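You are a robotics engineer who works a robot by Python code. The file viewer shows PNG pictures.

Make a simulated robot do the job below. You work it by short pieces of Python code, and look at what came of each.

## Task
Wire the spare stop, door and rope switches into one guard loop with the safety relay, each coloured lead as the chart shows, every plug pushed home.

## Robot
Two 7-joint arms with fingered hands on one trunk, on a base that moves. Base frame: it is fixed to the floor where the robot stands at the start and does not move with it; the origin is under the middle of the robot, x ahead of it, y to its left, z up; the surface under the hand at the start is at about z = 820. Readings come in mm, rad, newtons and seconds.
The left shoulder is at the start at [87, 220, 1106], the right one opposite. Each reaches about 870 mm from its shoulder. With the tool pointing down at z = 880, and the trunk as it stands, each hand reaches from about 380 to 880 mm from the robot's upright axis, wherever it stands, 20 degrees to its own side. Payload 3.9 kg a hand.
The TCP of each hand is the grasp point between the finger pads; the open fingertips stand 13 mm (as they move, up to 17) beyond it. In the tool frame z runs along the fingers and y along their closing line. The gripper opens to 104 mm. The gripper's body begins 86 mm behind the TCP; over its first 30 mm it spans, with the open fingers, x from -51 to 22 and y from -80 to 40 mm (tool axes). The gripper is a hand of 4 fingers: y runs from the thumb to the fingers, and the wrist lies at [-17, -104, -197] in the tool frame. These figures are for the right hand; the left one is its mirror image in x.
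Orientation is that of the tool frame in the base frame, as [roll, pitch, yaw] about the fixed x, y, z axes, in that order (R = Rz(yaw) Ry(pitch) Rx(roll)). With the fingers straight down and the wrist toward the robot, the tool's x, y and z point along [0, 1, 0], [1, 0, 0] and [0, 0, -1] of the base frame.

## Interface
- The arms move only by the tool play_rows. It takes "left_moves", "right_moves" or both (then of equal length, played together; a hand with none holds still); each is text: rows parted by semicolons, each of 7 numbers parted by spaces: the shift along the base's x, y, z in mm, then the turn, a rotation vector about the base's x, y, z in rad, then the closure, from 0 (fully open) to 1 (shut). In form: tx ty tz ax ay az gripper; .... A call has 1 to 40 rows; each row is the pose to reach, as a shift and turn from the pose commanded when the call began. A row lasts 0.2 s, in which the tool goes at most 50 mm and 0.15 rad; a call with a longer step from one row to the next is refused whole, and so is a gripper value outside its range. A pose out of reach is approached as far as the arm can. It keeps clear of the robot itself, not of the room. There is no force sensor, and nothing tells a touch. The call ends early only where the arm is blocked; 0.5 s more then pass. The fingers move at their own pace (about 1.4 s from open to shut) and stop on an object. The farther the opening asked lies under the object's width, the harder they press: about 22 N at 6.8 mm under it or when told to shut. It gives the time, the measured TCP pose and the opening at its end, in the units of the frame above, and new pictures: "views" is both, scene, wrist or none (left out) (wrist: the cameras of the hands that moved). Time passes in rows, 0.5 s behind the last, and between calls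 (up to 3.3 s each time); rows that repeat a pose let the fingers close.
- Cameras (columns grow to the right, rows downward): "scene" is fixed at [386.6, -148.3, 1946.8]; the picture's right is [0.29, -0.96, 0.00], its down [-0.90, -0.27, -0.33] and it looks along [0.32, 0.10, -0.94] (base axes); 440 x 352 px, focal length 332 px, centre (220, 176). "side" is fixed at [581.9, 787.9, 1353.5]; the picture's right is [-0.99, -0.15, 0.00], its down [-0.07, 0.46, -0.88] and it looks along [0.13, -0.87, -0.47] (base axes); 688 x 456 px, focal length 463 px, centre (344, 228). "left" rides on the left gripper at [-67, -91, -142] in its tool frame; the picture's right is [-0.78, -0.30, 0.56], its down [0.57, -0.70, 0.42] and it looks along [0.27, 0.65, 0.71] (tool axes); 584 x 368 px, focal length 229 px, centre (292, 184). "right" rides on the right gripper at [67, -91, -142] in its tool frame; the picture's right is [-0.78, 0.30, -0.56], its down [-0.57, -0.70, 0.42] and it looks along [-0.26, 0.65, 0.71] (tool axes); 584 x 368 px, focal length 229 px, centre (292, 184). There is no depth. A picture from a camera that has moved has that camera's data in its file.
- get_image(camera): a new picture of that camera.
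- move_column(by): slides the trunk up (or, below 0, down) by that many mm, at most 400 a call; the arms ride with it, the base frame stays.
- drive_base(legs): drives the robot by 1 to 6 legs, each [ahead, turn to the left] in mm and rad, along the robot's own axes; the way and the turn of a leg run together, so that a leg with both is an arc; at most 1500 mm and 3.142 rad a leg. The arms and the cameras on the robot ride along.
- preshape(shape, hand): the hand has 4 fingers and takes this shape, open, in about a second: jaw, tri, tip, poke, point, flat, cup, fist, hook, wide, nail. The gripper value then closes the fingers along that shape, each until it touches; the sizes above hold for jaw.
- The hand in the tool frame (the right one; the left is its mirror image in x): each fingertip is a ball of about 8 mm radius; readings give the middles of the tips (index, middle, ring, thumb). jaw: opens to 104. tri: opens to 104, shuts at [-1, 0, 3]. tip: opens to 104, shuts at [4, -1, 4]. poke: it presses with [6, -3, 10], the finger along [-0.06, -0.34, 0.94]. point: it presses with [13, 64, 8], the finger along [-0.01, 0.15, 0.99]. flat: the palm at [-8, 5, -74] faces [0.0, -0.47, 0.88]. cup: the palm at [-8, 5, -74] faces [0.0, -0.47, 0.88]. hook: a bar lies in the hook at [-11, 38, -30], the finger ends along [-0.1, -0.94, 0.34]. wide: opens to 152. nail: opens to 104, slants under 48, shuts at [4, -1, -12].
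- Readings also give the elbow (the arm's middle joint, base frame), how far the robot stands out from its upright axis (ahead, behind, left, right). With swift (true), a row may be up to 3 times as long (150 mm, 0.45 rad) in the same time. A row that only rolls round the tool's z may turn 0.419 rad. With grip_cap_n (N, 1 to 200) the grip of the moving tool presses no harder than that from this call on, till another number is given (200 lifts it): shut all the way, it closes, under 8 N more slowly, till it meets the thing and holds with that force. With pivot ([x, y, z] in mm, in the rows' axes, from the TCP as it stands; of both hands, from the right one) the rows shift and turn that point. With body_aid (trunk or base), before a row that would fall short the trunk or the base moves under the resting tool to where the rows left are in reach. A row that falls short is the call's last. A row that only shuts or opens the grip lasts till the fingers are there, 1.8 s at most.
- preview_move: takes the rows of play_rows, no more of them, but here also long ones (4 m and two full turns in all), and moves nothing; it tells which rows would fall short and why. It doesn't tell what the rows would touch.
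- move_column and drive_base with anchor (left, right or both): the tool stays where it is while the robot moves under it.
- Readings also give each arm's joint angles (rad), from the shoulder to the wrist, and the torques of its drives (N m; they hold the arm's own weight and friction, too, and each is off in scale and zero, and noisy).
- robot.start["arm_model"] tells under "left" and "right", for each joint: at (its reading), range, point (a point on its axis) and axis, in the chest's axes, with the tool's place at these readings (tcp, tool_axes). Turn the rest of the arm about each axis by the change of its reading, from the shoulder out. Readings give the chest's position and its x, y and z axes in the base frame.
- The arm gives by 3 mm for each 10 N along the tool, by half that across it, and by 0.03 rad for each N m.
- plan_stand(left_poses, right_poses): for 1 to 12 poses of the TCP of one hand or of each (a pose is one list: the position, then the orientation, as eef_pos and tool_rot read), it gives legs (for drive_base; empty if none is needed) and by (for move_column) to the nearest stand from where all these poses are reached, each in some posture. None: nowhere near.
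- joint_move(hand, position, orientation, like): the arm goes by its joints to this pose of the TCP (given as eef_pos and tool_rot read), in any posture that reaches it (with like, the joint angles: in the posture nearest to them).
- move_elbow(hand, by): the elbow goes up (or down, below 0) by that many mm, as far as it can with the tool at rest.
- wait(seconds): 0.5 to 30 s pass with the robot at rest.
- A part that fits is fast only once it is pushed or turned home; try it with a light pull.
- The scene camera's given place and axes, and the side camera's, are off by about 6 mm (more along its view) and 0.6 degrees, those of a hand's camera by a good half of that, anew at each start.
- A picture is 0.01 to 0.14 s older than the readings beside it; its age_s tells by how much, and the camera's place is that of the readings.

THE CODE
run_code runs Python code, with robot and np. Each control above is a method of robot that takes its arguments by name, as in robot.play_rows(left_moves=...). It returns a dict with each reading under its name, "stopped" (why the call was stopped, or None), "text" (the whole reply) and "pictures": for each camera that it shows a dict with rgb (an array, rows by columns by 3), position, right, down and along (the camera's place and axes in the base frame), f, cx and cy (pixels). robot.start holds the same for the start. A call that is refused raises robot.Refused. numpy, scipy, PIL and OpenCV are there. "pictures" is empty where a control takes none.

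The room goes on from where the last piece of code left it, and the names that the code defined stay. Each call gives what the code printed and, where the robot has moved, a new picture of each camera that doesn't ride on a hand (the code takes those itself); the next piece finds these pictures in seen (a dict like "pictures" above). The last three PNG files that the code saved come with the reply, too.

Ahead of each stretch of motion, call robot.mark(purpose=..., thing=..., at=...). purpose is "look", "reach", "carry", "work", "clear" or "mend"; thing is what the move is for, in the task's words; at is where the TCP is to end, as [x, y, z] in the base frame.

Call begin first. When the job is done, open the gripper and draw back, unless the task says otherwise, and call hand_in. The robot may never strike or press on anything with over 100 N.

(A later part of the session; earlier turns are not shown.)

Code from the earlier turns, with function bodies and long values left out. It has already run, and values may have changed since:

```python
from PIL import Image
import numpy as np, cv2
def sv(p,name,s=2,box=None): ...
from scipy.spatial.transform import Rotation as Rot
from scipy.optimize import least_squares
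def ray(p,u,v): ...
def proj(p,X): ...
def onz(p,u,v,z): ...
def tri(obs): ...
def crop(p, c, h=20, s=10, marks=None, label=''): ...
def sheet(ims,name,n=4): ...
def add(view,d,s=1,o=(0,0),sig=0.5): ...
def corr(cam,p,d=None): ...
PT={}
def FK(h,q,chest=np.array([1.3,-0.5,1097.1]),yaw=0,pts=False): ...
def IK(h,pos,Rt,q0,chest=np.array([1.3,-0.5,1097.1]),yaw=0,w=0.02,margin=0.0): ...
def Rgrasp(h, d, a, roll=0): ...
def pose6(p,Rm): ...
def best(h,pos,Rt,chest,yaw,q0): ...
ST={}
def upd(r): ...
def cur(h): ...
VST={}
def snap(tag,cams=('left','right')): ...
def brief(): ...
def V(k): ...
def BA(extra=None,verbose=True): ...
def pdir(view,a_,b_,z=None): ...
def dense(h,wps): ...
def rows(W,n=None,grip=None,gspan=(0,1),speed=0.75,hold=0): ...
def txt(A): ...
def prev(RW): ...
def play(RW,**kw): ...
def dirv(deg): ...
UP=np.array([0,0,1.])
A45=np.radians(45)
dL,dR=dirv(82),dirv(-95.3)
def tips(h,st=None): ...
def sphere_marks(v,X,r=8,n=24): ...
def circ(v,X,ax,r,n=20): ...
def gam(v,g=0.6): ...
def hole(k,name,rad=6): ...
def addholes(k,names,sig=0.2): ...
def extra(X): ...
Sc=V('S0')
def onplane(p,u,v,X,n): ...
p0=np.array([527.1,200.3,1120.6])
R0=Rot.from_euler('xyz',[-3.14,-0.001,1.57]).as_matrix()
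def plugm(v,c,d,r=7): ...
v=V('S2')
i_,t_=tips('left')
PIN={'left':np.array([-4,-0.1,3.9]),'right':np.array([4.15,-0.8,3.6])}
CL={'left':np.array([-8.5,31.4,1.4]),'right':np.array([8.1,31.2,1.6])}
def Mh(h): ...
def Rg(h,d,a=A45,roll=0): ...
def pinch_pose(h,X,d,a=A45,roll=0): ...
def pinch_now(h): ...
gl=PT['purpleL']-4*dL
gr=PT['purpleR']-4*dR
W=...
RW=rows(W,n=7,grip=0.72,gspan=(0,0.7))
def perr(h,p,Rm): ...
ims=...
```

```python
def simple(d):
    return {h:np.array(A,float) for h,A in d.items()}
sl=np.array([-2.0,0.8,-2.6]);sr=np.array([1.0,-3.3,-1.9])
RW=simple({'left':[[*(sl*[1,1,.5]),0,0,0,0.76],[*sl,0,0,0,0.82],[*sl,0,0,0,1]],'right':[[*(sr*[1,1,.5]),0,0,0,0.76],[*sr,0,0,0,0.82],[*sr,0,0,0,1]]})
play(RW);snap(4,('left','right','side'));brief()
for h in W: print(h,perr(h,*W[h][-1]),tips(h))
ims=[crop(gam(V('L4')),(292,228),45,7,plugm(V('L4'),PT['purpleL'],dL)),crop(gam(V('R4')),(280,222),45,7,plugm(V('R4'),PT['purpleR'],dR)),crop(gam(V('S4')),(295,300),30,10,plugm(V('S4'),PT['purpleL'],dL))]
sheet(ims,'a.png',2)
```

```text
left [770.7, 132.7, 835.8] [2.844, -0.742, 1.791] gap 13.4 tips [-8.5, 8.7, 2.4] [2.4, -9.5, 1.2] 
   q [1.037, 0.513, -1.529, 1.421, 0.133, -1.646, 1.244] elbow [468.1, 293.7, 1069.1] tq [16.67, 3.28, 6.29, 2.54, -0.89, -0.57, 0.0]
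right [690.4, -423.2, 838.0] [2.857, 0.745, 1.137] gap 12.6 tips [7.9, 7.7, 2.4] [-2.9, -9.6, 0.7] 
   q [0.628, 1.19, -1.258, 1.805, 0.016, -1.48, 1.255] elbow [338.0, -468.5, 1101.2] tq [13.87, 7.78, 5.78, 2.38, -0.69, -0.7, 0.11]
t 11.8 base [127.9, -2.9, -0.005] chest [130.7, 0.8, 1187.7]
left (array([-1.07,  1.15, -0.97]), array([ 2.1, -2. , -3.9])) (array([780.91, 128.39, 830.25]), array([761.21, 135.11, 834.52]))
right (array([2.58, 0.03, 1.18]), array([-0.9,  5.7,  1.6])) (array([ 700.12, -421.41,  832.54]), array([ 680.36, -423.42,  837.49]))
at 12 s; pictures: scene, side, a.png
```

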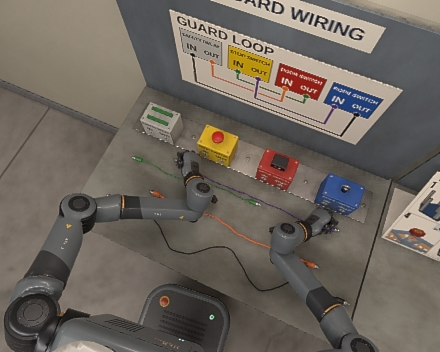

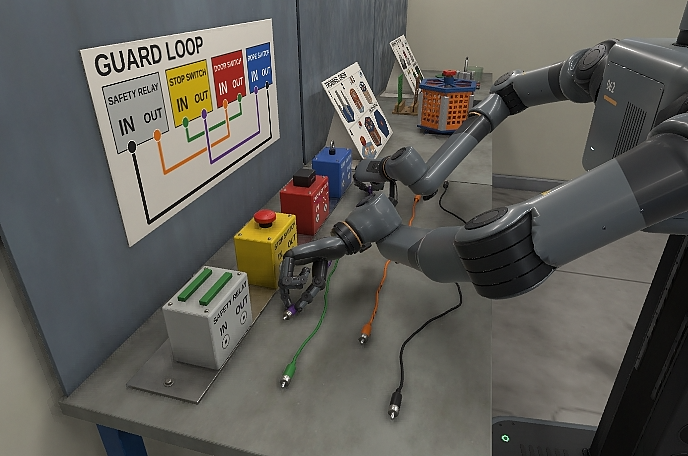

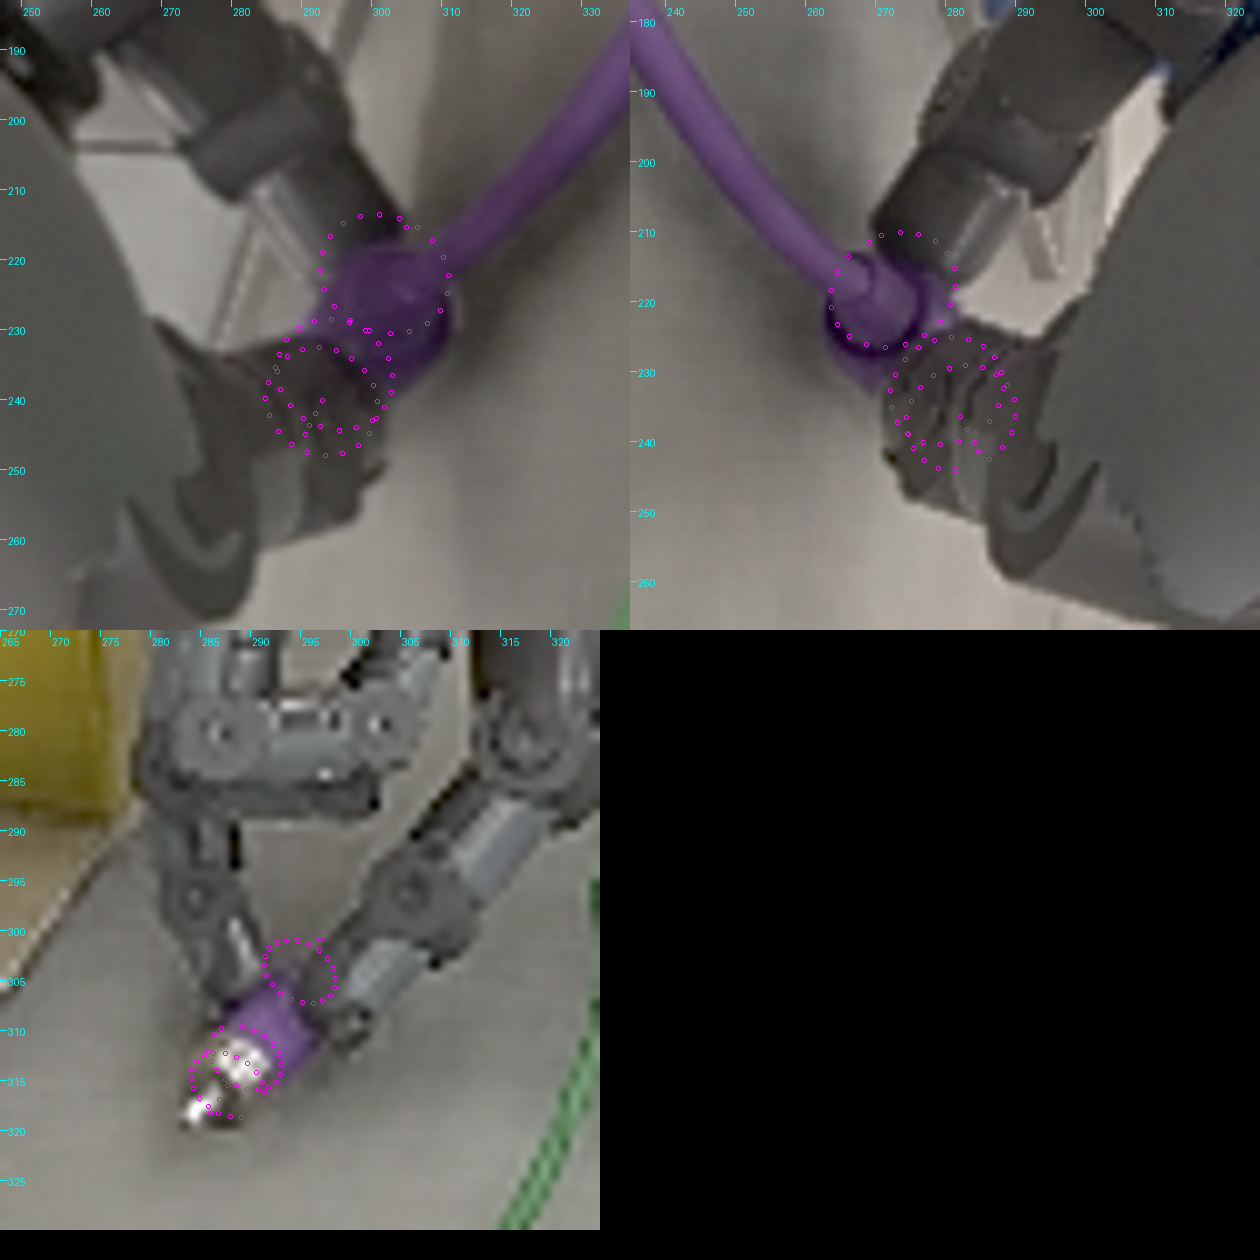

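```python
snap(4,('left','right','side','scene'));brief()
ims=[]
for k,h,c,hh,s_ in[('L4','left',(292,228),32,10),('R4','right',(280,222),32,10),('S4','left',(295,305),20,16)]:
    v=V(k);i_,t_=tips(h);ims.append(crop(gam(v),c,hh,s_,sphere_marks(v,i_)+sphere_marks(v,t_)))
v=V('S4');i_,t_=tips('right');ims.append(crop(gam(v),proj(v,i_),20,16,sphere_marks(v,i_)+sphere_marks(v,t_)))
sheet(ims,'a.png',2)
```

```text
left [770.7, 132.7, 835.8] [2.844, -0.742, 1.791] gap 13.4 tips [-8.5, 8.7, 2.4] [2.4, -9.5, 1.2] 
   q [1.037, 0.513, -1.529, 1.421, 0.133, -1.646, 1.244] elbow [468.1, 293.7, 1069.1] tq [16.67, 3.28, 6.29, 2.54, -0.89, -0.57, 0.0]
right [690.4, -423.2, 838.0] [2.857, 0.745, 1.137] gap 12.6 tips [7.9, 7.7, 2.4] [-2.9, -9.6, 0.7] 
   q [0.628, 1.19, -1.258, 1.805, 0.016, -1.48, 1.255] elbow [338.0, -468.5, 1101.2] tq [13.87, 7.78, 5.78, 2.38, -0.69, -0.7, 0.11]
t 11.8 base [127.9, -2.9, -0.005] chest [130.7, 0.8, 1187.7]
at 12 s; pictures: a.png
```

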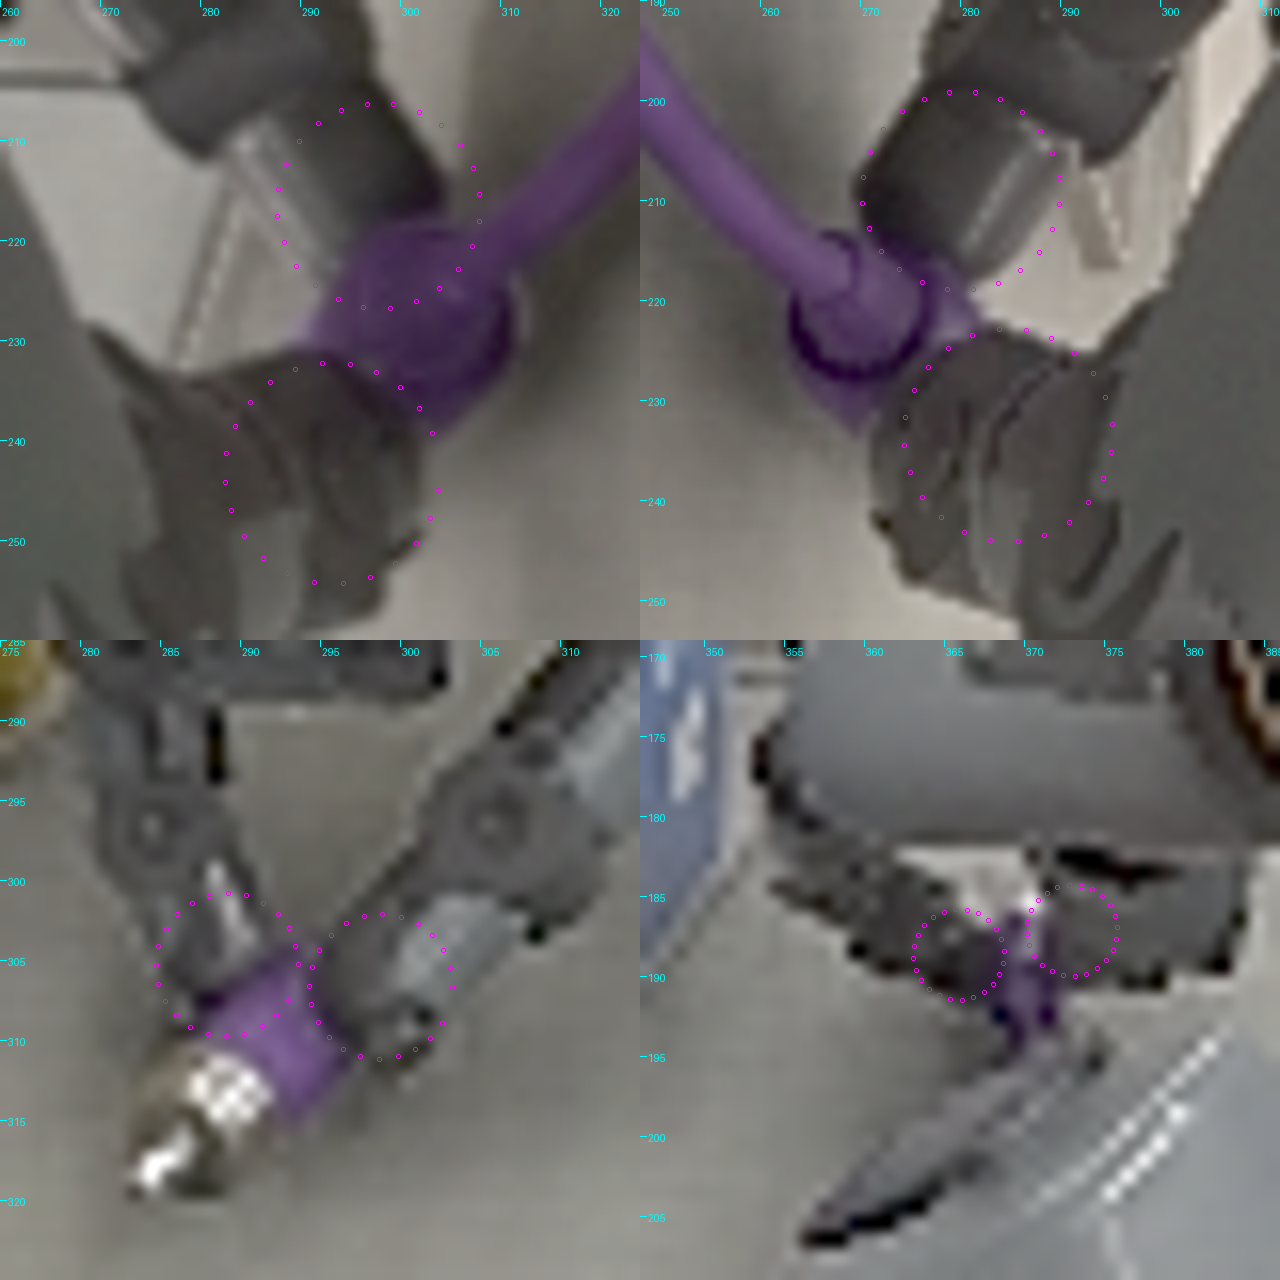

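```python
robot.mark(purpose='carry',thing='purple lead plugs',at=[766,132,856])
A=[[0,0,3,0,0,0,1],[-1,0,9,0,0,0,1],[-3,0,16,0,0,0,1],[-4,0,20,0,0,0,1]]
play(simple({'left':A,'right':A}));snap(5,('left','right','side','scene'));brief()
def handsheet(t,name='a.png'):
    ims=[]
    for k,h,c,hh,s_ in[('L%s'%t,'left',(292,228),32,10),('R%s'%t,'right',(280,222),32,10),('S%s'%t,'left',None,20,16),('S%s'%t,'right',None,20,16)]:
        v=V(k);i_,t_=tips(h,VST[k]);ims.append(crop(gam(v),c if c else proj(v,(i_+t_)/2),hh,s_,sphere_marks(v,i_)+sphere_marks(v,t_)))
    sheet(ims,name,2)
handsheet(5)
```

```text
left [768.2, 132.9, 856.7] [2.844, -0.742, 1.791] gap 12.5 tips [-7.7, 9.1, 3.2] [-1.1, -11.8, 2.2] 
   q [1.045, 0.548, -1.501, 1.496, 0.138, -1.689, 1.218] elbow [471.7, 301.2, 1077.2] tq [17.13, 3.81, 6.84, 2.57, -1.42, -0.65, 0.04]
right [685.8, -423.1, 856.5] [2.86, 0.746, 1.139] gap 11.0 tips [7.4, 8.2, 2.1] [-1.8, -9.9, 1.7] 
   q [0.627, 1.234, -1.232, 1.873, 0.037, -1.506, 1.234] elbow [333.3, -472.6, 1109.7] tq [13.92, 8.41, 6.66, 2.54, -1.19, -0.79, 0.11]
t 13.0 base [127.9, -2.9, -0.005] chest [131.1, 0.6, 1187.6]
at 14 s; pictures: scene, side, a.png
```

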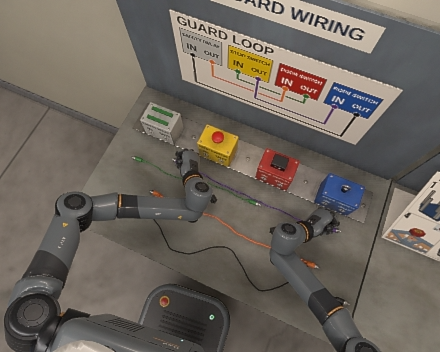

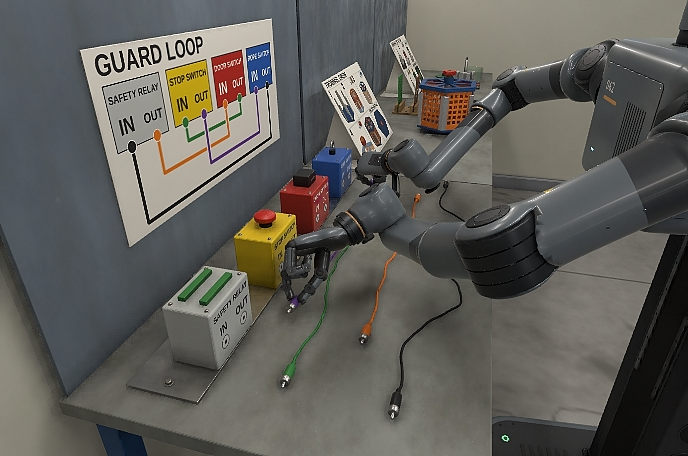

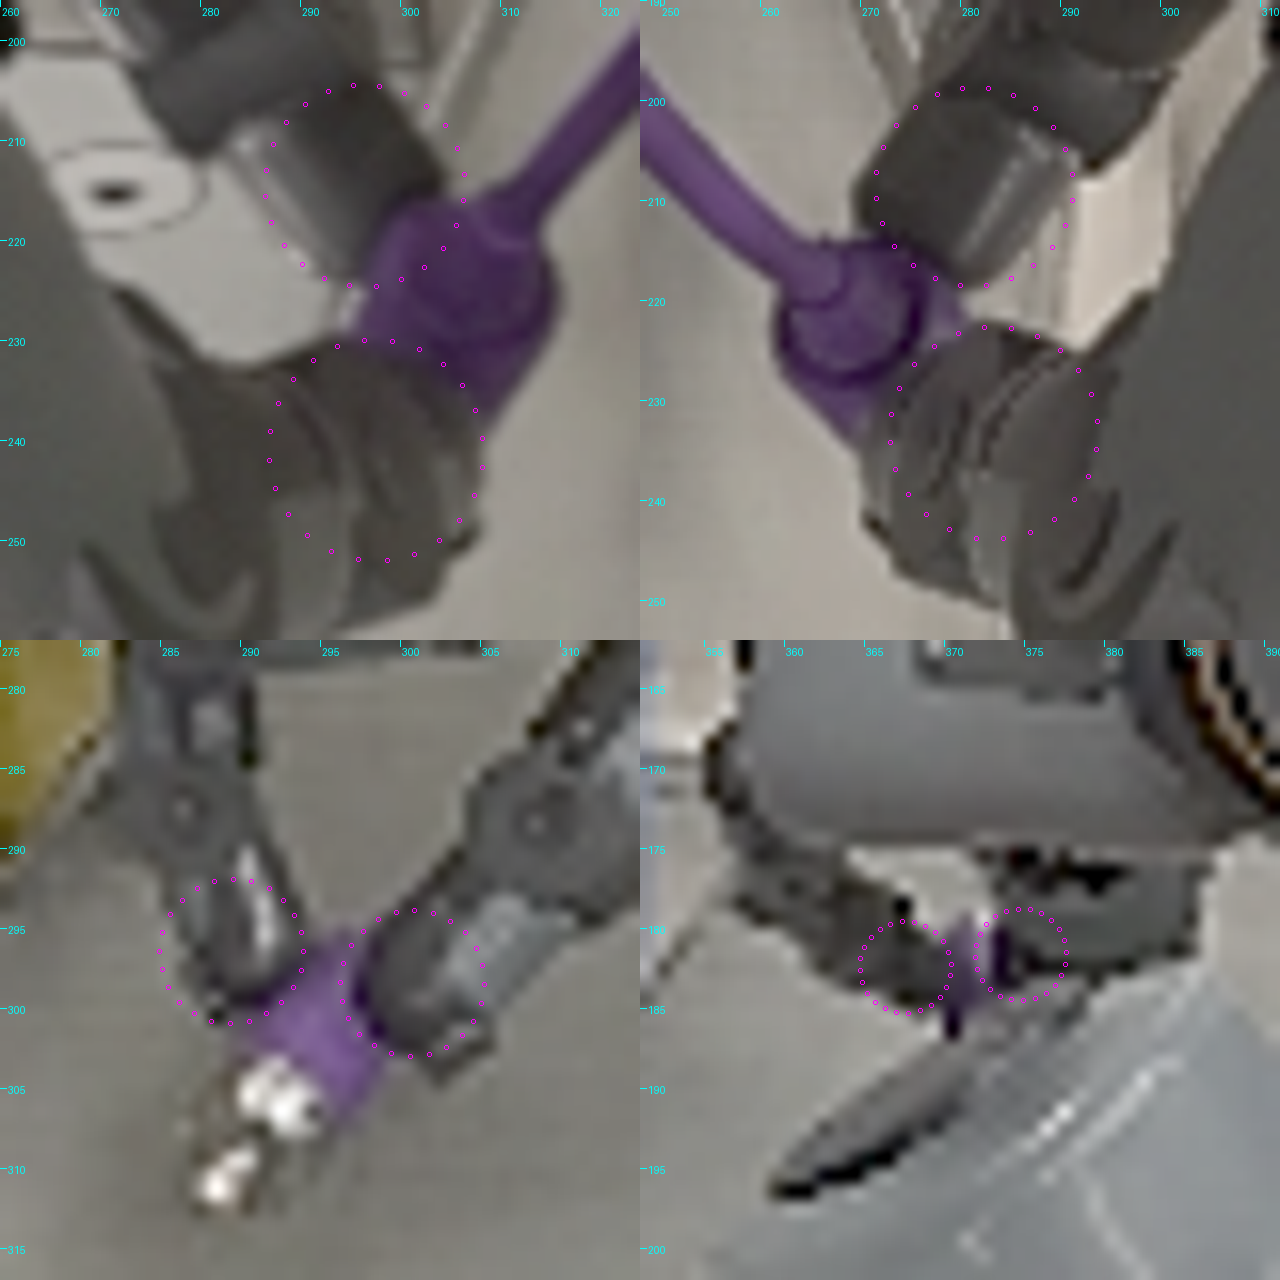

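```python
snap(5,('left','right'));brief()
ims=[Image.fromarray(gam(V(k),.8)['rgb']) for k in['L3','R3','L4','R4','L5','R5']]
sheet(ims,'a.png',2)
for k,ns in[('L3',['stopIN']),('L4',['stopIN']),('L5',['stopIN']),('R3',['ropeIN']),('R4',['ropeIN']),('R5',['ropeIN'])]:
    for n in ns:
        c,q=hole(k,n,7);print(k,n,c,c-proj(V(k),PT[n]),round(q))
for k in['L2','L3','L4','L5','R2','R3','R4','R5']:
    h='left' if k[0]=='L' else 'right';st=VST[k]
    p,Rm=FK(h,st[h+'_joint angles'],np.zeros(3),-0.005)
    print(k,'read-FK',np.array(st[h+'_eef_pos'])-p,'chest',st['chest position'])
```

```text
left [768.2, 132.9, 856.7] [2.844, -0.742, 1.791] gap 12.5 tips [-7.7, 9.1, 3.2] [-1.1, -11.8, 2.2] 
   q [1.045, 0.548, -1.501, 1.496, 0.138, -1.689, 1.218] elbow [471.7, 301.2, 1077.2] tq [17.13, 3.81, 6.84, 2.57, -1.42, -0.65, 0.04]
right [685.8, -423.1, 856.5] [2.86, 0.746, 1.139] gap 11.0 tips [7.4, 8.2, 2.1] [-1.8, -9.9, 1.7] 
   q [0.627, 1.234, -1.232, 1.873, 0.037, -1.506, 1.234] elbow [333.3, -472.6, 1109.7] tq [13.92, 8.41, 6.66, 2.54, -1.19, -0.79, 0.11]
t 13.0 base [127.9, -2.9, -0.005] chest [131.1, 0.6, 1187.6]
L3 stopIN [273.11  99.52] [-1.33 -2.57] 68
L4 stopIN [270.75  94.01] [-0.78 -2.  ] 80
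L5 stopIN [301.26  94.71] [-0.28 -1.7 ] 69
R3 ropeIN [307.63 123.22] [-0.72  1.72] 69
R4 ropeIN [308.71 121.97] [-0.61  1.54] 77
R5 ropeIN [285.76 119.67] [-1.88  0.93] 78
L2 read-FK [ 129.04   -0.54 1188.1 ] chest [129.4, -0.6, 1189.2]
L3 read-FK [ 130.22   -0.61 1189.82] chest [129.9, 0.9, 1190.2]
L4 read-FK [ 128.04   -0.1  1186.27] chest [130.7, 0.8, 1187.7]
L5 read-FK [ 131.18   -0.07 1186.94] chest [131.1, 0.6, 1187.6]
R2 read-FK [ 129.74   -1.33 1188.96] chest [129.4, -0.6, 1189.2]
R3 read-FK [ 128.58   -0.34 1188.28] chest [129.9, 0.9, 1190.2]
R4 read-FK [ 130.16    0.09 1188.74] chest [130.7, 0.8, 1187.7]
R5 read-FK [ 130.84   -0.4  1187.39] chest [131.1, 0.6, 1187.6]
at 14 s; pictures: a.png
```

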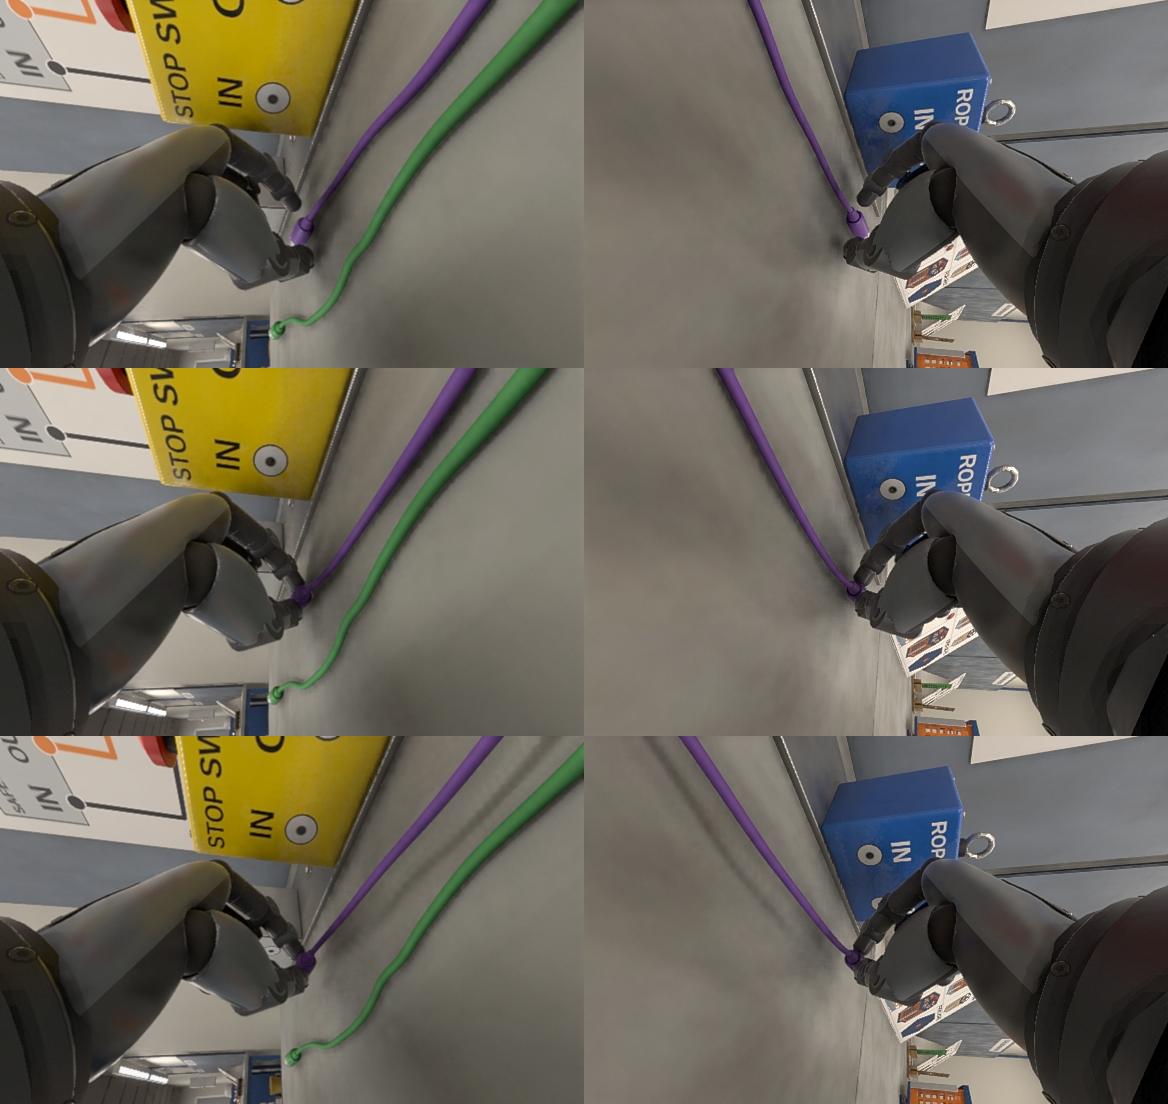

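```python
addholes('L3',['stopIN']);addholes('L4',['stopIN']);addholes('L5',['stopIN']);addholes('R3',['ropeIN']);addholes('R4',['ropeIN']);addholes('R5',['ropeIN'])
ims=[crop(gam(V('L3'),.55),(302,232),20,16,label='L3'),crop(gam(V('R3'),.55),(275,225),20,16,label='R3'),crop(gam(V('L5'),.5),(304,226),20,16,label='L5'),crop(gam(V('R5'),.5),(271,223),20,16,label='R5')]
sheet(ims,'a.png',2)
i_,t_=tips('right');i2,t2=tips('left')
ims=[crop(gam(V('C5'),.7),proj(V('C5'),(i_+t_)/2),16,20,label='C5 R'),crop(gam(V('C5'),.7),proj(V('C5'),(i2+t2)/2),16,20,label='C5 L'),crop(gam(V('S3'),.7),(291,310),16,20,label='S3'),crop(gam(V('S5'),.7),(294,303),16,20,label='S5')]
sheet(ims,'b.png',2)
```

```text
L3 stopIN [273.11  99.52] pred off [-1.33 -2.57] 68
L4 stopIN [270.75  94.01] pred off [-0.78 -2.  ] 80
L5 stopIN [301.26  94.71] pred off [-0.28 -1.7 ] 69
R3 ropeIN [307.63 123.22] pred off [-0.72  1.72] 69
R4 ropeIN [308.71 121.97] pred off [-0.61  1.54] 77
R5 ropeIN [285.76 119.67] pred off [-1.88  0.93] 78
at 14 s; pictures: a.png, b.png
```

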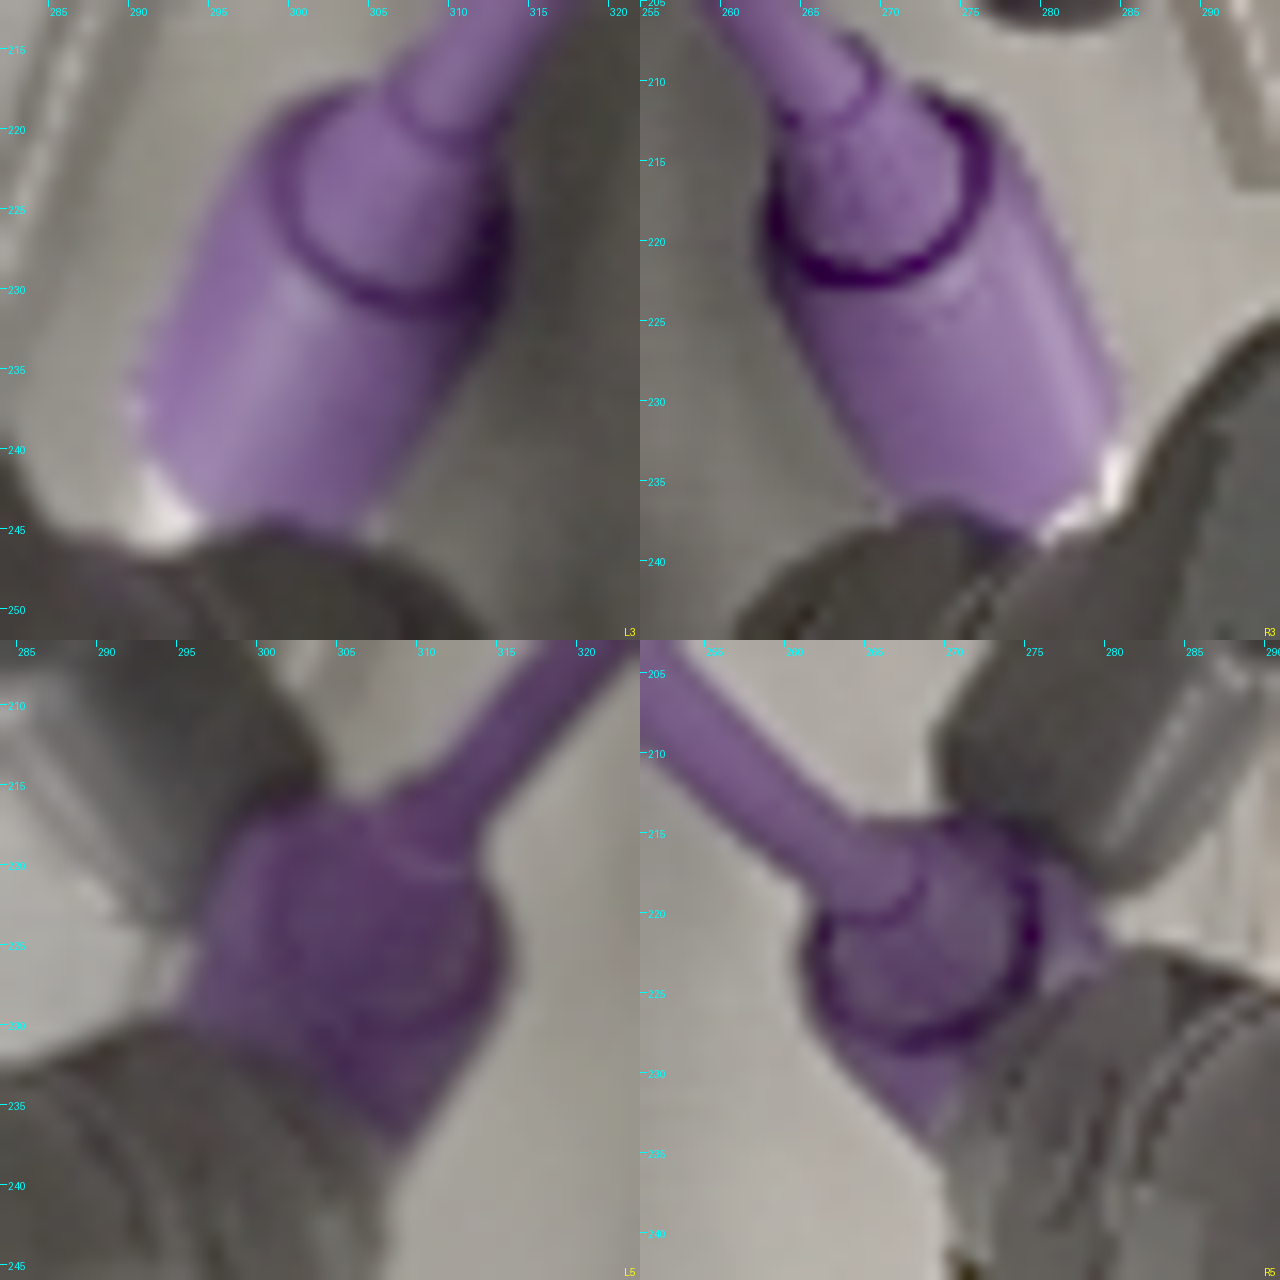

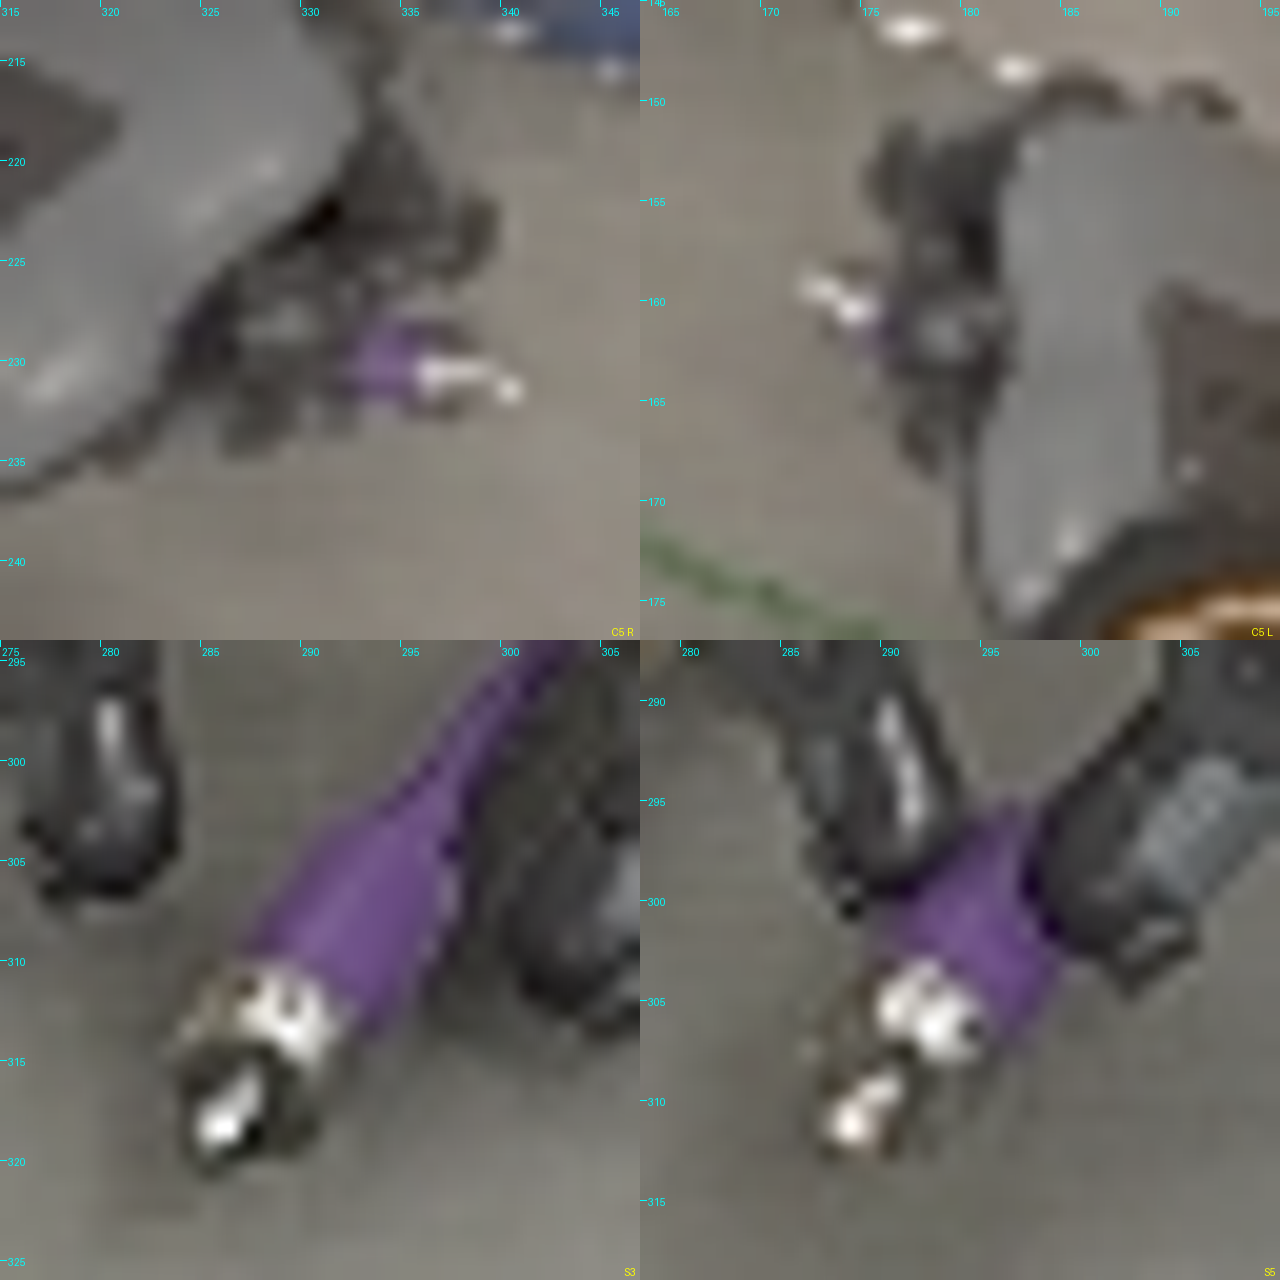

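```python
s=BA(extra)
DIM=dict(r=6.6,rr=5.3,sr=-13.5,rc=3.0,sc=-23.,scol=13.,sface=21.,shl=31.,stip=33.)
def azel(az,el): return np.array([np.cos(el)*np.cos(az),np.cos(el)*np.sin(az),np.sin(el)])
def circ_dist(v,X,d,r,uv):
    a_=np.cross(d,[0.01,0.02,1]);a_/=np.linalg.norm(a_);b_=np.cross(d,a_)
    o,w=ray(v,*uv);Y=o+w*((X-o)@d)/(w@d);e=Y-X;ne=np.linalg.norm(e);u=e/ne
    # signed distance in the picture
    p0=proj(v,X+u*r);t=proj(v,X+u*r+np.cross(d,u)*0.1)-p0;t/=np.linalg.norm(t)
    q=np.array(uv)-p0;return np.sign(ne-r)*abs(q[0]*t[1]-q[1]*t[0])
def plug_res(c,d,picks,D):
    r=[]
    for k,kind,uvs,sg in picks:
        v=V(k) if isinstance(k,str) else k
        for uv in uvs:
            if kind=='sil':
                o,w=ray(v,*uv);n_=np.cross(w,d);n_/=np.linalg.norm(n_)
                r.append((abs((o-c)@n_)-D['r'])*v['f']/((c-o)@v['along'])/sg)
            elif kind=='ring': r.append(circ_dist(v,c+D['sr']*d,d,D['rr'],uv)/sg)
            elif kind=='cone': r.append(circ_dist(v,c+D['sc']*d,d,D['rc'],uv)/sg)
            elif kind=='col': r.append(circ_dist(v,c+D['scol']*d,d,D['r'],uv)/sg)
            else: r+=list((proj(v,c+(D[kind] if isinstance(kind,str) else kind)*d)-uv)/sg)
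    return r
def px(o,s_,pts,off=(0,0)): return [(o[0]+(x-off[0])/s_,o[1]+(y-off[1])/s_) for x,y in pts]
pkL=[('L3','ring',[(299.7,223.25),(308.25,231.06),(302.6,228.9),(302.3,218.6),(313.2,227.6)],.3),('L3','cone',[(306.4,218.25),(310.1,221.06),(312.6,220.1)],.3),
('L3','sil',[(297.6,220.1),(293.25,228.25),(290.4,235.1),(313.25,232),(309.5,238.25),(305.1,243.9)],.3),('L3','col',[(291.4,240.75),(294.8,244.2)],.4),
('S3','shl',[(286,318.4)],.4),('S3','sface',[(287.5,316.3)],.7),('S3','sil',[(288.25,308),(290.75,304),(294.75,313.25),(297.75,308.25)],.4),
('R0','stip',[(69.9,54.3)],.5),('R0','ring',[(87.5,72),(89.5,69.3)],.5),('R0','col',[(76,58.8),(77.8,58.3),(75.3,61.3)],.5),('L0','stip',[(338.5,167.8)],.5),
('L2','sil',[(338.8,200),(331.6,216.5),(355,207),(346,224)],.4),('L2','col',[(333,222.3),(339.5,226.3)],.4),('C0','shl',[(174.4,159.4)],.4)]
pkR=[('R3','ring',[(263.4,217.5),(265.6,221.6),(269.4,222.5),(274.06,220.3),(276.1,215.6),(274.4,211.9)],.3),('R3','cone',[(264.4,212.5),(267.5,212.6),(269.6,210),(268.4,207.5)],.3),
('R3','sil',[(262.8,222.5),(266.25,229.06),(270.6,236.25),(278.1,213.75),(281.6,220.6),(285,228.75)],.3),('R3','col',[(284.06,233.1),(282.5,236.06),(280.3,238)],.4),
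('R2','ring',[(221,206),(225,208.6),(231,206.3),(232.8,202)],.3),('R2','cone',[(222.5,198.5),(226,196)],.3),('R2','sil',[(220.3,210),(229.5,226),(235,202.5),(243.5,219)],.3),('R2','col',[(234,228.4),(240,226),(243,223)],.4),('C0','stip',[(338.6,231.9)],.5)]
keys=['r','rr','sr','rc','sc','shl','stip']
def f(x):
    D=dict(DIM);D.update(zip(keys,x[8:]))
    return np.array(plug_res(x[:3],azel(x[3],0),pkL,D)+plug_res(x[4:7],azel(x[7],0),pkR,D)+[(x[2]-x[6])/.3])
s=least_squares(f,np.r_[PT['purpleL'],np.radians(82),PT['purpleR'],np.radians(-95.3),[DIM[k] for k in keys]],loss='soft_l1')
print(s.cost,len(s.fun),s.x[:3],np.degrees(s.x[3]),s.x[4:7],np.degrees(s.x[7]),dict(zip(keys,s.x[8:].round(2))));print(s.fun)
DIM.update(zip(keys,s.x[8:]))
```

```text
cost 108.1 357
left [ 0.68  1.95  1.37  2.7   8.05 -0.78] sd [0.58 0.65 0.61 1.64 1.34 1.42]
right [ 5.03  3.11 -3.29 -8.4   1.08 -4.64] sd [0.64 0.73 0.59 1.69 1.62 1.49]
side [ 1.42  2.44  7.2  -0.22  2.31  3.57] sd [1.73 1.35 1.21 1.17 1.74 2.05]
scene [ -1.5   -1.18   3.29   0.14 -12.28   5.14] sd [2.55 2.67 1.32 2.38 2.21 1.68]
 big ('C0', 'relFL') [ 0.  -1.2]
 big ('L1', 'relFR') [-3.5  1.4]
relIN [843.51 267.82 859.6 ] [0.83 0.64 0.55]
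relOUT [835.95 208.57 859.64] [0.74 0.6  0.5 ]
stopIN [815.47  49.77 859.58] [0.63 0.5  0.49]
stopOUT [807.96  -9.51 859.58] [0.64 0.53 0.53]
doorIN [ 787.72 -168.36  859.49] [0.65 0.54 0.54]
doorOUT [ 780.06 -227.63  859.43] [0.67 0.58 0.55]
ropeIN [ 759.88 -386.43  859.42] [0.75 0.62 0.49]
ropeOUT [ 752.24 -445.68  859.55] [0.87 0.71 0.56]
21.975718502395733 76 [775.06 134.58 826.88] 82.19244340344217 [ 690.25 -428.94  826.8 ] -97.0521229429131 {'r': np.float64(7.14), 'rr': np.float64(5.29), 'sr': np.float64(-12.53), 'rc': np.float64(2.49), 'sc': np.float64(-22.21), 'shl': np.float64(26.52), 'stip': np.float64(31.58)}
[-0.48  0.93 -0.73  0.38  0.97  0.2  -0.44 -0.22  0.57  2.64  2.    0.14  0.45 -2.23 -0.32 -1.61 -0.01 -0.28 -0.42  0.09 -0.98 -0.83  1.87  1.73
  0.69 -0.02  0.33  0.56  1.8   0.99 -0.27  0.47  0.36  0.14 -0.65  0.    0.69 -0.34  0.65 -0.29 -0.24 -0.28 -0.49 -0.18 -0.33 -0.5   0.41 -0.39
 -0.48 -0.4   0.73 -0.65  0.14 -0.6  -0.71  0.84  0.43 -1.13 -0.24  0.43  0.07  0.76  0.76 -0.97  1.46  0.68  0.59 -0.2  -2.9  -0.79  0.69 -0.42
 -0.01  2.4   0.86  0.26]
at 14 s; pictures: none, as the robot has not moved
```

```python
DIM.update(r=7.0,rr=5.3,sr=-12.7,rc=2.5,sc=-22.2,shl=28.5,stip=31.6,sface=20.)
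def fitplug(h,picks,st,c0=None,d0=None,perp=4,eq=0.8,verbose=True,extra_=None):
    i_,t_=tips(h,st);m=(i_+t_)/2;cl=(i_-t_)/np.linalg.norm(i_-t_)
    Rm=Rot.from_euler('xyz',st[h+'_tool_rot']).as_matrix()
    if d0 is None: d0=Rm@Mh(h)@np.array([(1 if h=='left' else -1)*np.cos(A45),0,np.sin(A45)])
    if c0 is None: c0=m+4*d0-3*UP
    def f(x):
        c=x[:3];d=azel(x[3],x[4]);r=plug_res(c,d,picks,DIM)
        di=np.linalg.norm(np.cross(i_-c,d));dt=np.linalg.norm(np.cross(t_-c,d))
        r+=[(di-dt)/(2*eq),np.degrees(d@cl)/perp,((m-c)@d+4)/4]
        if extra_: r+=list(extra_(c,d))
        return np.array(r)
    s=least_squares(f,np.r_[c0,np.arctan2(d0[1],d0[0]),np.arcsin(d0[2])],loss='soft_l1')
    c=s.x[:3];d=azel(*s.x[3:]);cov=np.linalg.inv(s.jac.T@s.jac)
    J=np.column_stack([np.eye(3),32*(azel(s.x[3]+1e-4,s.x[4])-d)/1e-4,32*(azel(s.x[3],s.x[4]+1e-4)-d)/1e-4])
    if verbose:
        off=(m-c)-d*((m-c)@d)
        print(h,'c',c,'az,el',np.degrees(s.x[3:]),'+-',np.degrees(np.sqrt(np.diag(cov))[3:]),'tip',c+DIM['stip']*d,'+-',np.sqrt(np.diag(J@cov@J.T)))
        print('   pinch at s',round((m-c)@d,1),'off axis',off,'cost',round(s.cost,1),'/',len(s.fun),'perp',round(np.degrees(d@cl),1),'res',s.fun.round(1))
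    return c,d
pL5=[('L5','ring',[(301,222.9),(303.4,228.5),(309,230.7),(313.4,228.5),(314.9,224.75)],.4),('L5','cone',[(307.4,217.25),(311.5,220.7),(313.7,220.06)],.3),
('L5','sil',[(297.4,220.4),(296.2,224.4),(294.6,228.8),(315.25,229.4),(312.4,234.1),(309.6,238.5)],.3),('S5','shl',[(288.5,311.25)],.5),('S5','sil',[(297.5,307),(299.4,303.25),(289,302.25),(286.4,307.25)],.5),('C5','shl',[(172.75,159.35)],.5)]
pR5=[('R5','ring',[(262.25,221.1),(263.5,226.4),(267.9,228.2),(272.9,225.8),(275.25,220.8),(273.8,216.1)],.3),('R5','cone',[(263.2,220),(266,220.5),(268.5,218),(267.6,215.2)],.3),
('R5','sil',[(261.6,226.75),(265.4,231.1),(269.4,235.5),(278.2,217.7),(280.4,221.4)],.3),('C5','shl',[(340.5,231.5)],.5),('C5','scol',[(335.9,230.4)],.6)]
cl5,dl5=fitplug('left',pL5,VST['L5']);cr5,dr5=fitplug('right',pR5,VST['R5'])
```

```text
left c [766.78 134.44 844.93] az,el [79.12 -1.13] +- [1.33 1.  ] tip [772.74 165.47 844.31] +- [0.84 1.12 0.68]
   pinch at s -2.7 off axis [ 1.72 -0.2   6.54] cost 9.3 / 25 perp 1.1 res [-0.8  0.6  1.5  0.9  0.4 -0.  -1.1  0.2  3.3  1.4  0.  -0.3  0.4  0.7  0.6 -0.   1.4  0.3  2.1  0.5 -0.4 -0.8  1.6  0.3  0.3]
right c [ 684.2  -428.36  845.03] az,el [-86.15  -0.6 ] +- [1.04 1.09] tip [ 686.32 -459.88  844.7 ] +- [0.97 1.13 0.99]
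   pinch at s -5.9 off axis [2.01 0.05 7.99] cost 5.4 / 22 perp -0.8 res [-0.2  0.8  0.4 -1.  -0.8  0.9 -0.1  0.4  0.3 -1.2 -1.4 -0.   1.1  1.8  0.6  0.  -0.7 -0.2 -0.5  0.9 -0.2 -0.5]
at 14 s; pictures: none, as the robot has not moved
```

```python
def rel(h,p,Rm,g):
    p0,R0=cur(h);return [*(np.array(p)-p0),*Rot.from_matrix(Rm@R0.T).as_rotvec(),g]
RWs={};W={}
for h,c,d in[('left',cl5,dl5),('right',cr5,dr5)]:
    d=d*[1,1,0];d/=np.linalg.norm(d);g=c-4.5*d;g[2]=827.6
    p,Rm=pinch_pose(h,g,d);W[h]=[(p,Rm)];e=np.array(rel(h,p,Rm,0.79));print(h,e)
    dn=np.array([0,0,-18,0,0,0,0.79])
    RWs[h]=np.array([[0,0,-5,0,0,0,1],[0,0,-13,0,0,0,1],[0,0,-18,0,0,0,1],dn,(dn+e)/2,e])
robot.mark(purpose='mend',thing='purple lead plugs: take a lower grip',at=[float(v) for v in W['left'][0][0]])
play(RWs);snap(6,('left','right','side'));brief()
for h in W: print(h,perr(h,*W[h][-1]),tips(h))
handsheet(6)
```

```text
left [ -3.36  -2.64 -23.63  -0.     0.    -0.05   0.79]
right [ -2.32  -1.25 -23.38   0.    -0.01   0.16   0.79]
left [764.4, 129.4, 835.0] [2.855, -0.742, 1.737] gap 21.2 tips [-7.4, 17.0, 4.4] [0.9, -19.5, 4.0] 
   q [1.019, 0.543, -1.527, 1.478, 0.106, -1.632, 1.225] elbow [462.8, 301.2, 1064.3] tq [15.99, 2.61, 6.06, 2.14, -0.81, -0.45, 0.08]
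right [684.7, -423.3, 835.1] [2.845, 0.744, 1.286] gap 21.0 tips [8.4, 17.8, 5.5] [-1.2, -18.2, 1.7] 
   q [0.592, 1.29, -1.293, 1.874, -0.087, -1.326, 1.272] elbow [317.3, -482.9, 1119.2] tq [10.19, 8.08, 5.43, 2.39, 0.02, -0.18, 0.18]
t 16.1 base [127.9, -2.9, -0.005] chest [130.2, 0.9, 1187.3]
left (array([-0.44, -0.86,  1.93]), array([ 0.6,  5.9, -0.3])) (array([782.68, 126.53, 830.43]), array([745.91, 133.38, 828.72]))
right (array([1.22, 1.05, 1.98]), array([-3.2, -3.3, -1. ])) (array([ 704.31, -422.64,  829.37]), array([ 666.9 , -423.91,  830.8 ]))
at 16 s; pictures: scene, side, a.png
```

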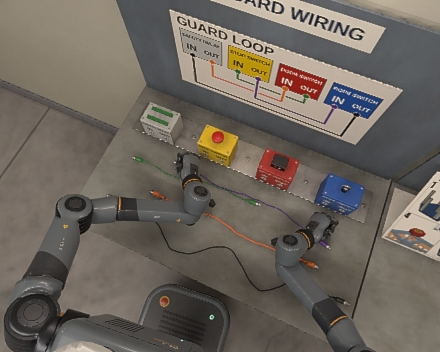

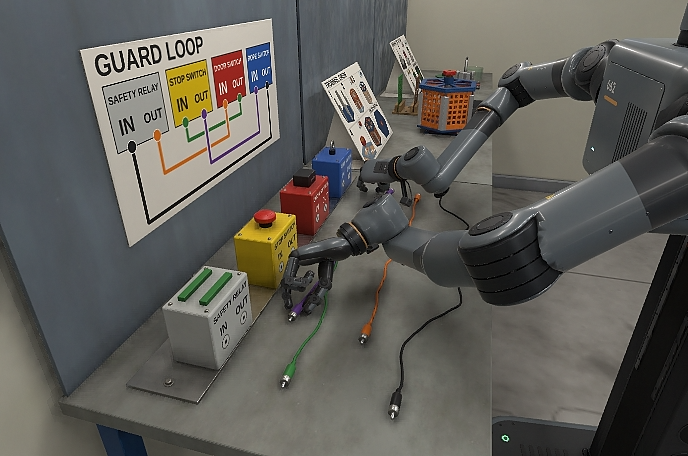

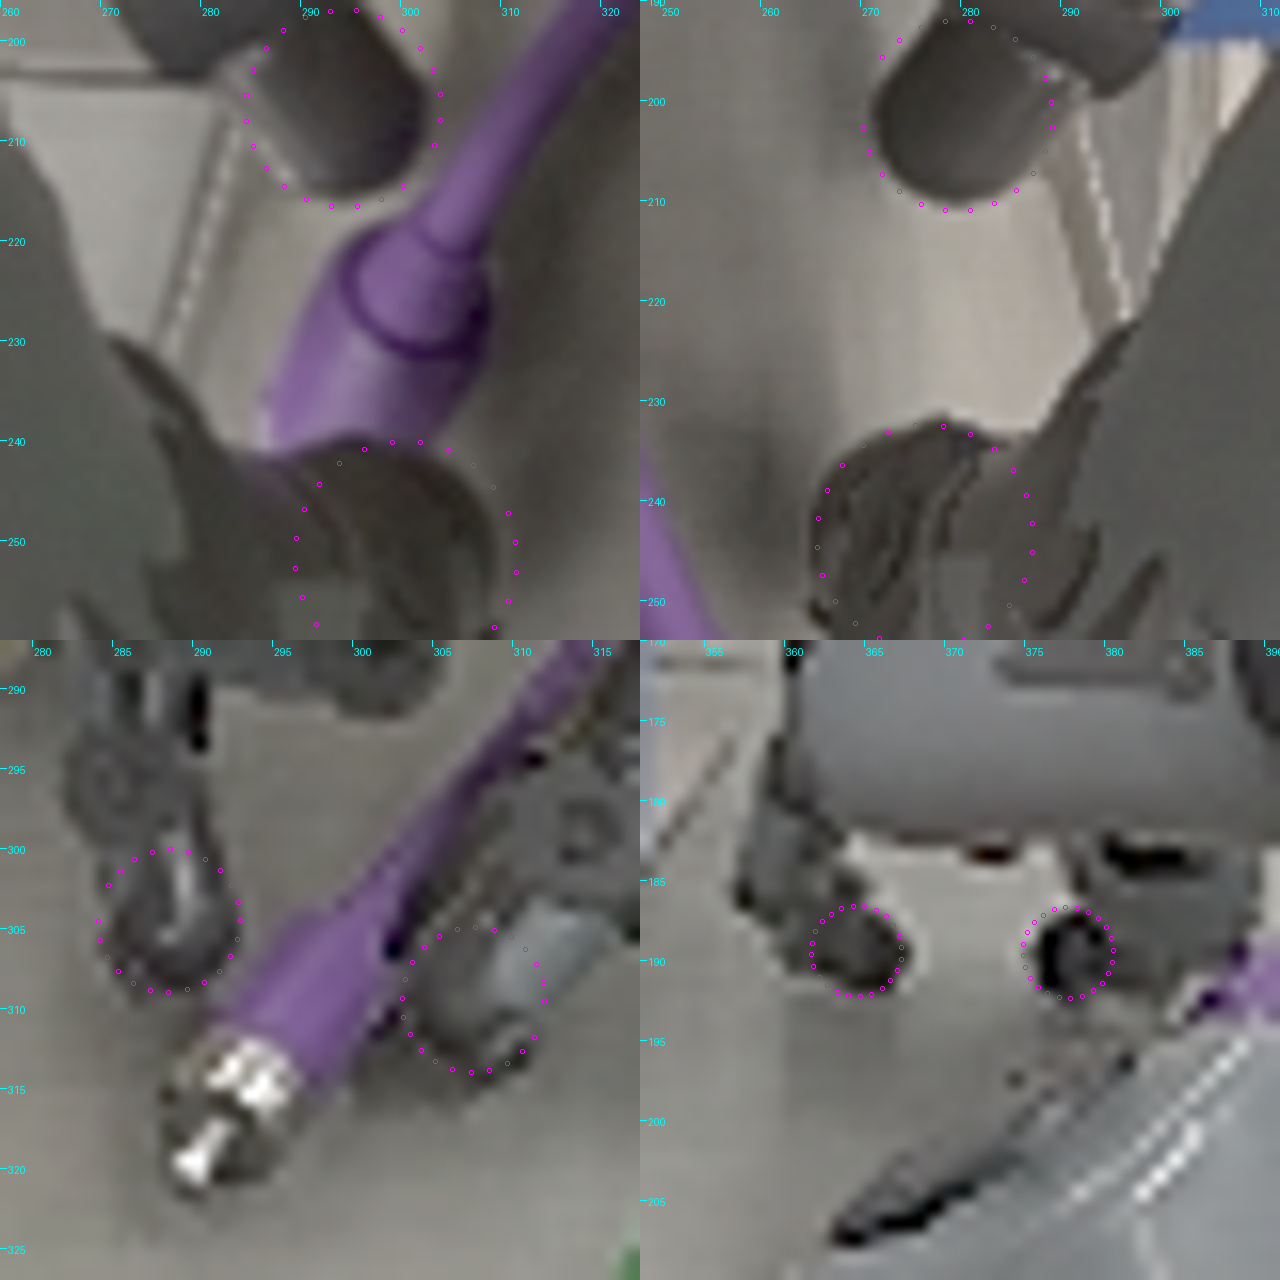

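```python
snap(6,('left','right','side','scene'));brief()
sv(gam(V('R6'),.8),'right.png',2)
i_,t_=tips('right')
sheet([crop(gam(V('C6'),.7),proj(V('C6'),t_),24,13),crop(gam(V('S6'),.7),proj(V('S6'),t_),24,13),crop(gam(V('R6'),.6),(255,265),40,8),crop(gam(V('L6'),.55),(298,232),20,16)],'a.png',2)
```

```text
left [764.4, 129.4, 835.0] [2.855, -0.742, 1.737] gap 21.2 tips [-7.4, 17.0, 4.4] [0.9, -19.5, 4.0] 
   q [1.019, 0.543, -1.527, 1.478, 0.106, -1.632, 1.225] elbow [462.8, 301.2, 1064.3] tq [15.99, 2.61, 6.06, 2.14, -0.81, -0.45, 0.08]
right [684.7, -423.3, 835.1] [2.845, 0.744, 1.286] gap 21.0 tips [8.4, 17.8, 5.5] [-1.2, -18.2, 1.7] 
   q [0.592, 1.29, -1.293, 1.874, -0.087, -1.326, 1.272] elbow [317.3, -482.9, 1119.2] tq [10.19, 8.08, 5.43, 2.39, 0.02, -0.18, 0.18]
t 16.1 base [127.9, -2.9, -0.005] chest [130.2, 0.9, 1187.3]
at 16 s; pictures: right.png, a.png
```

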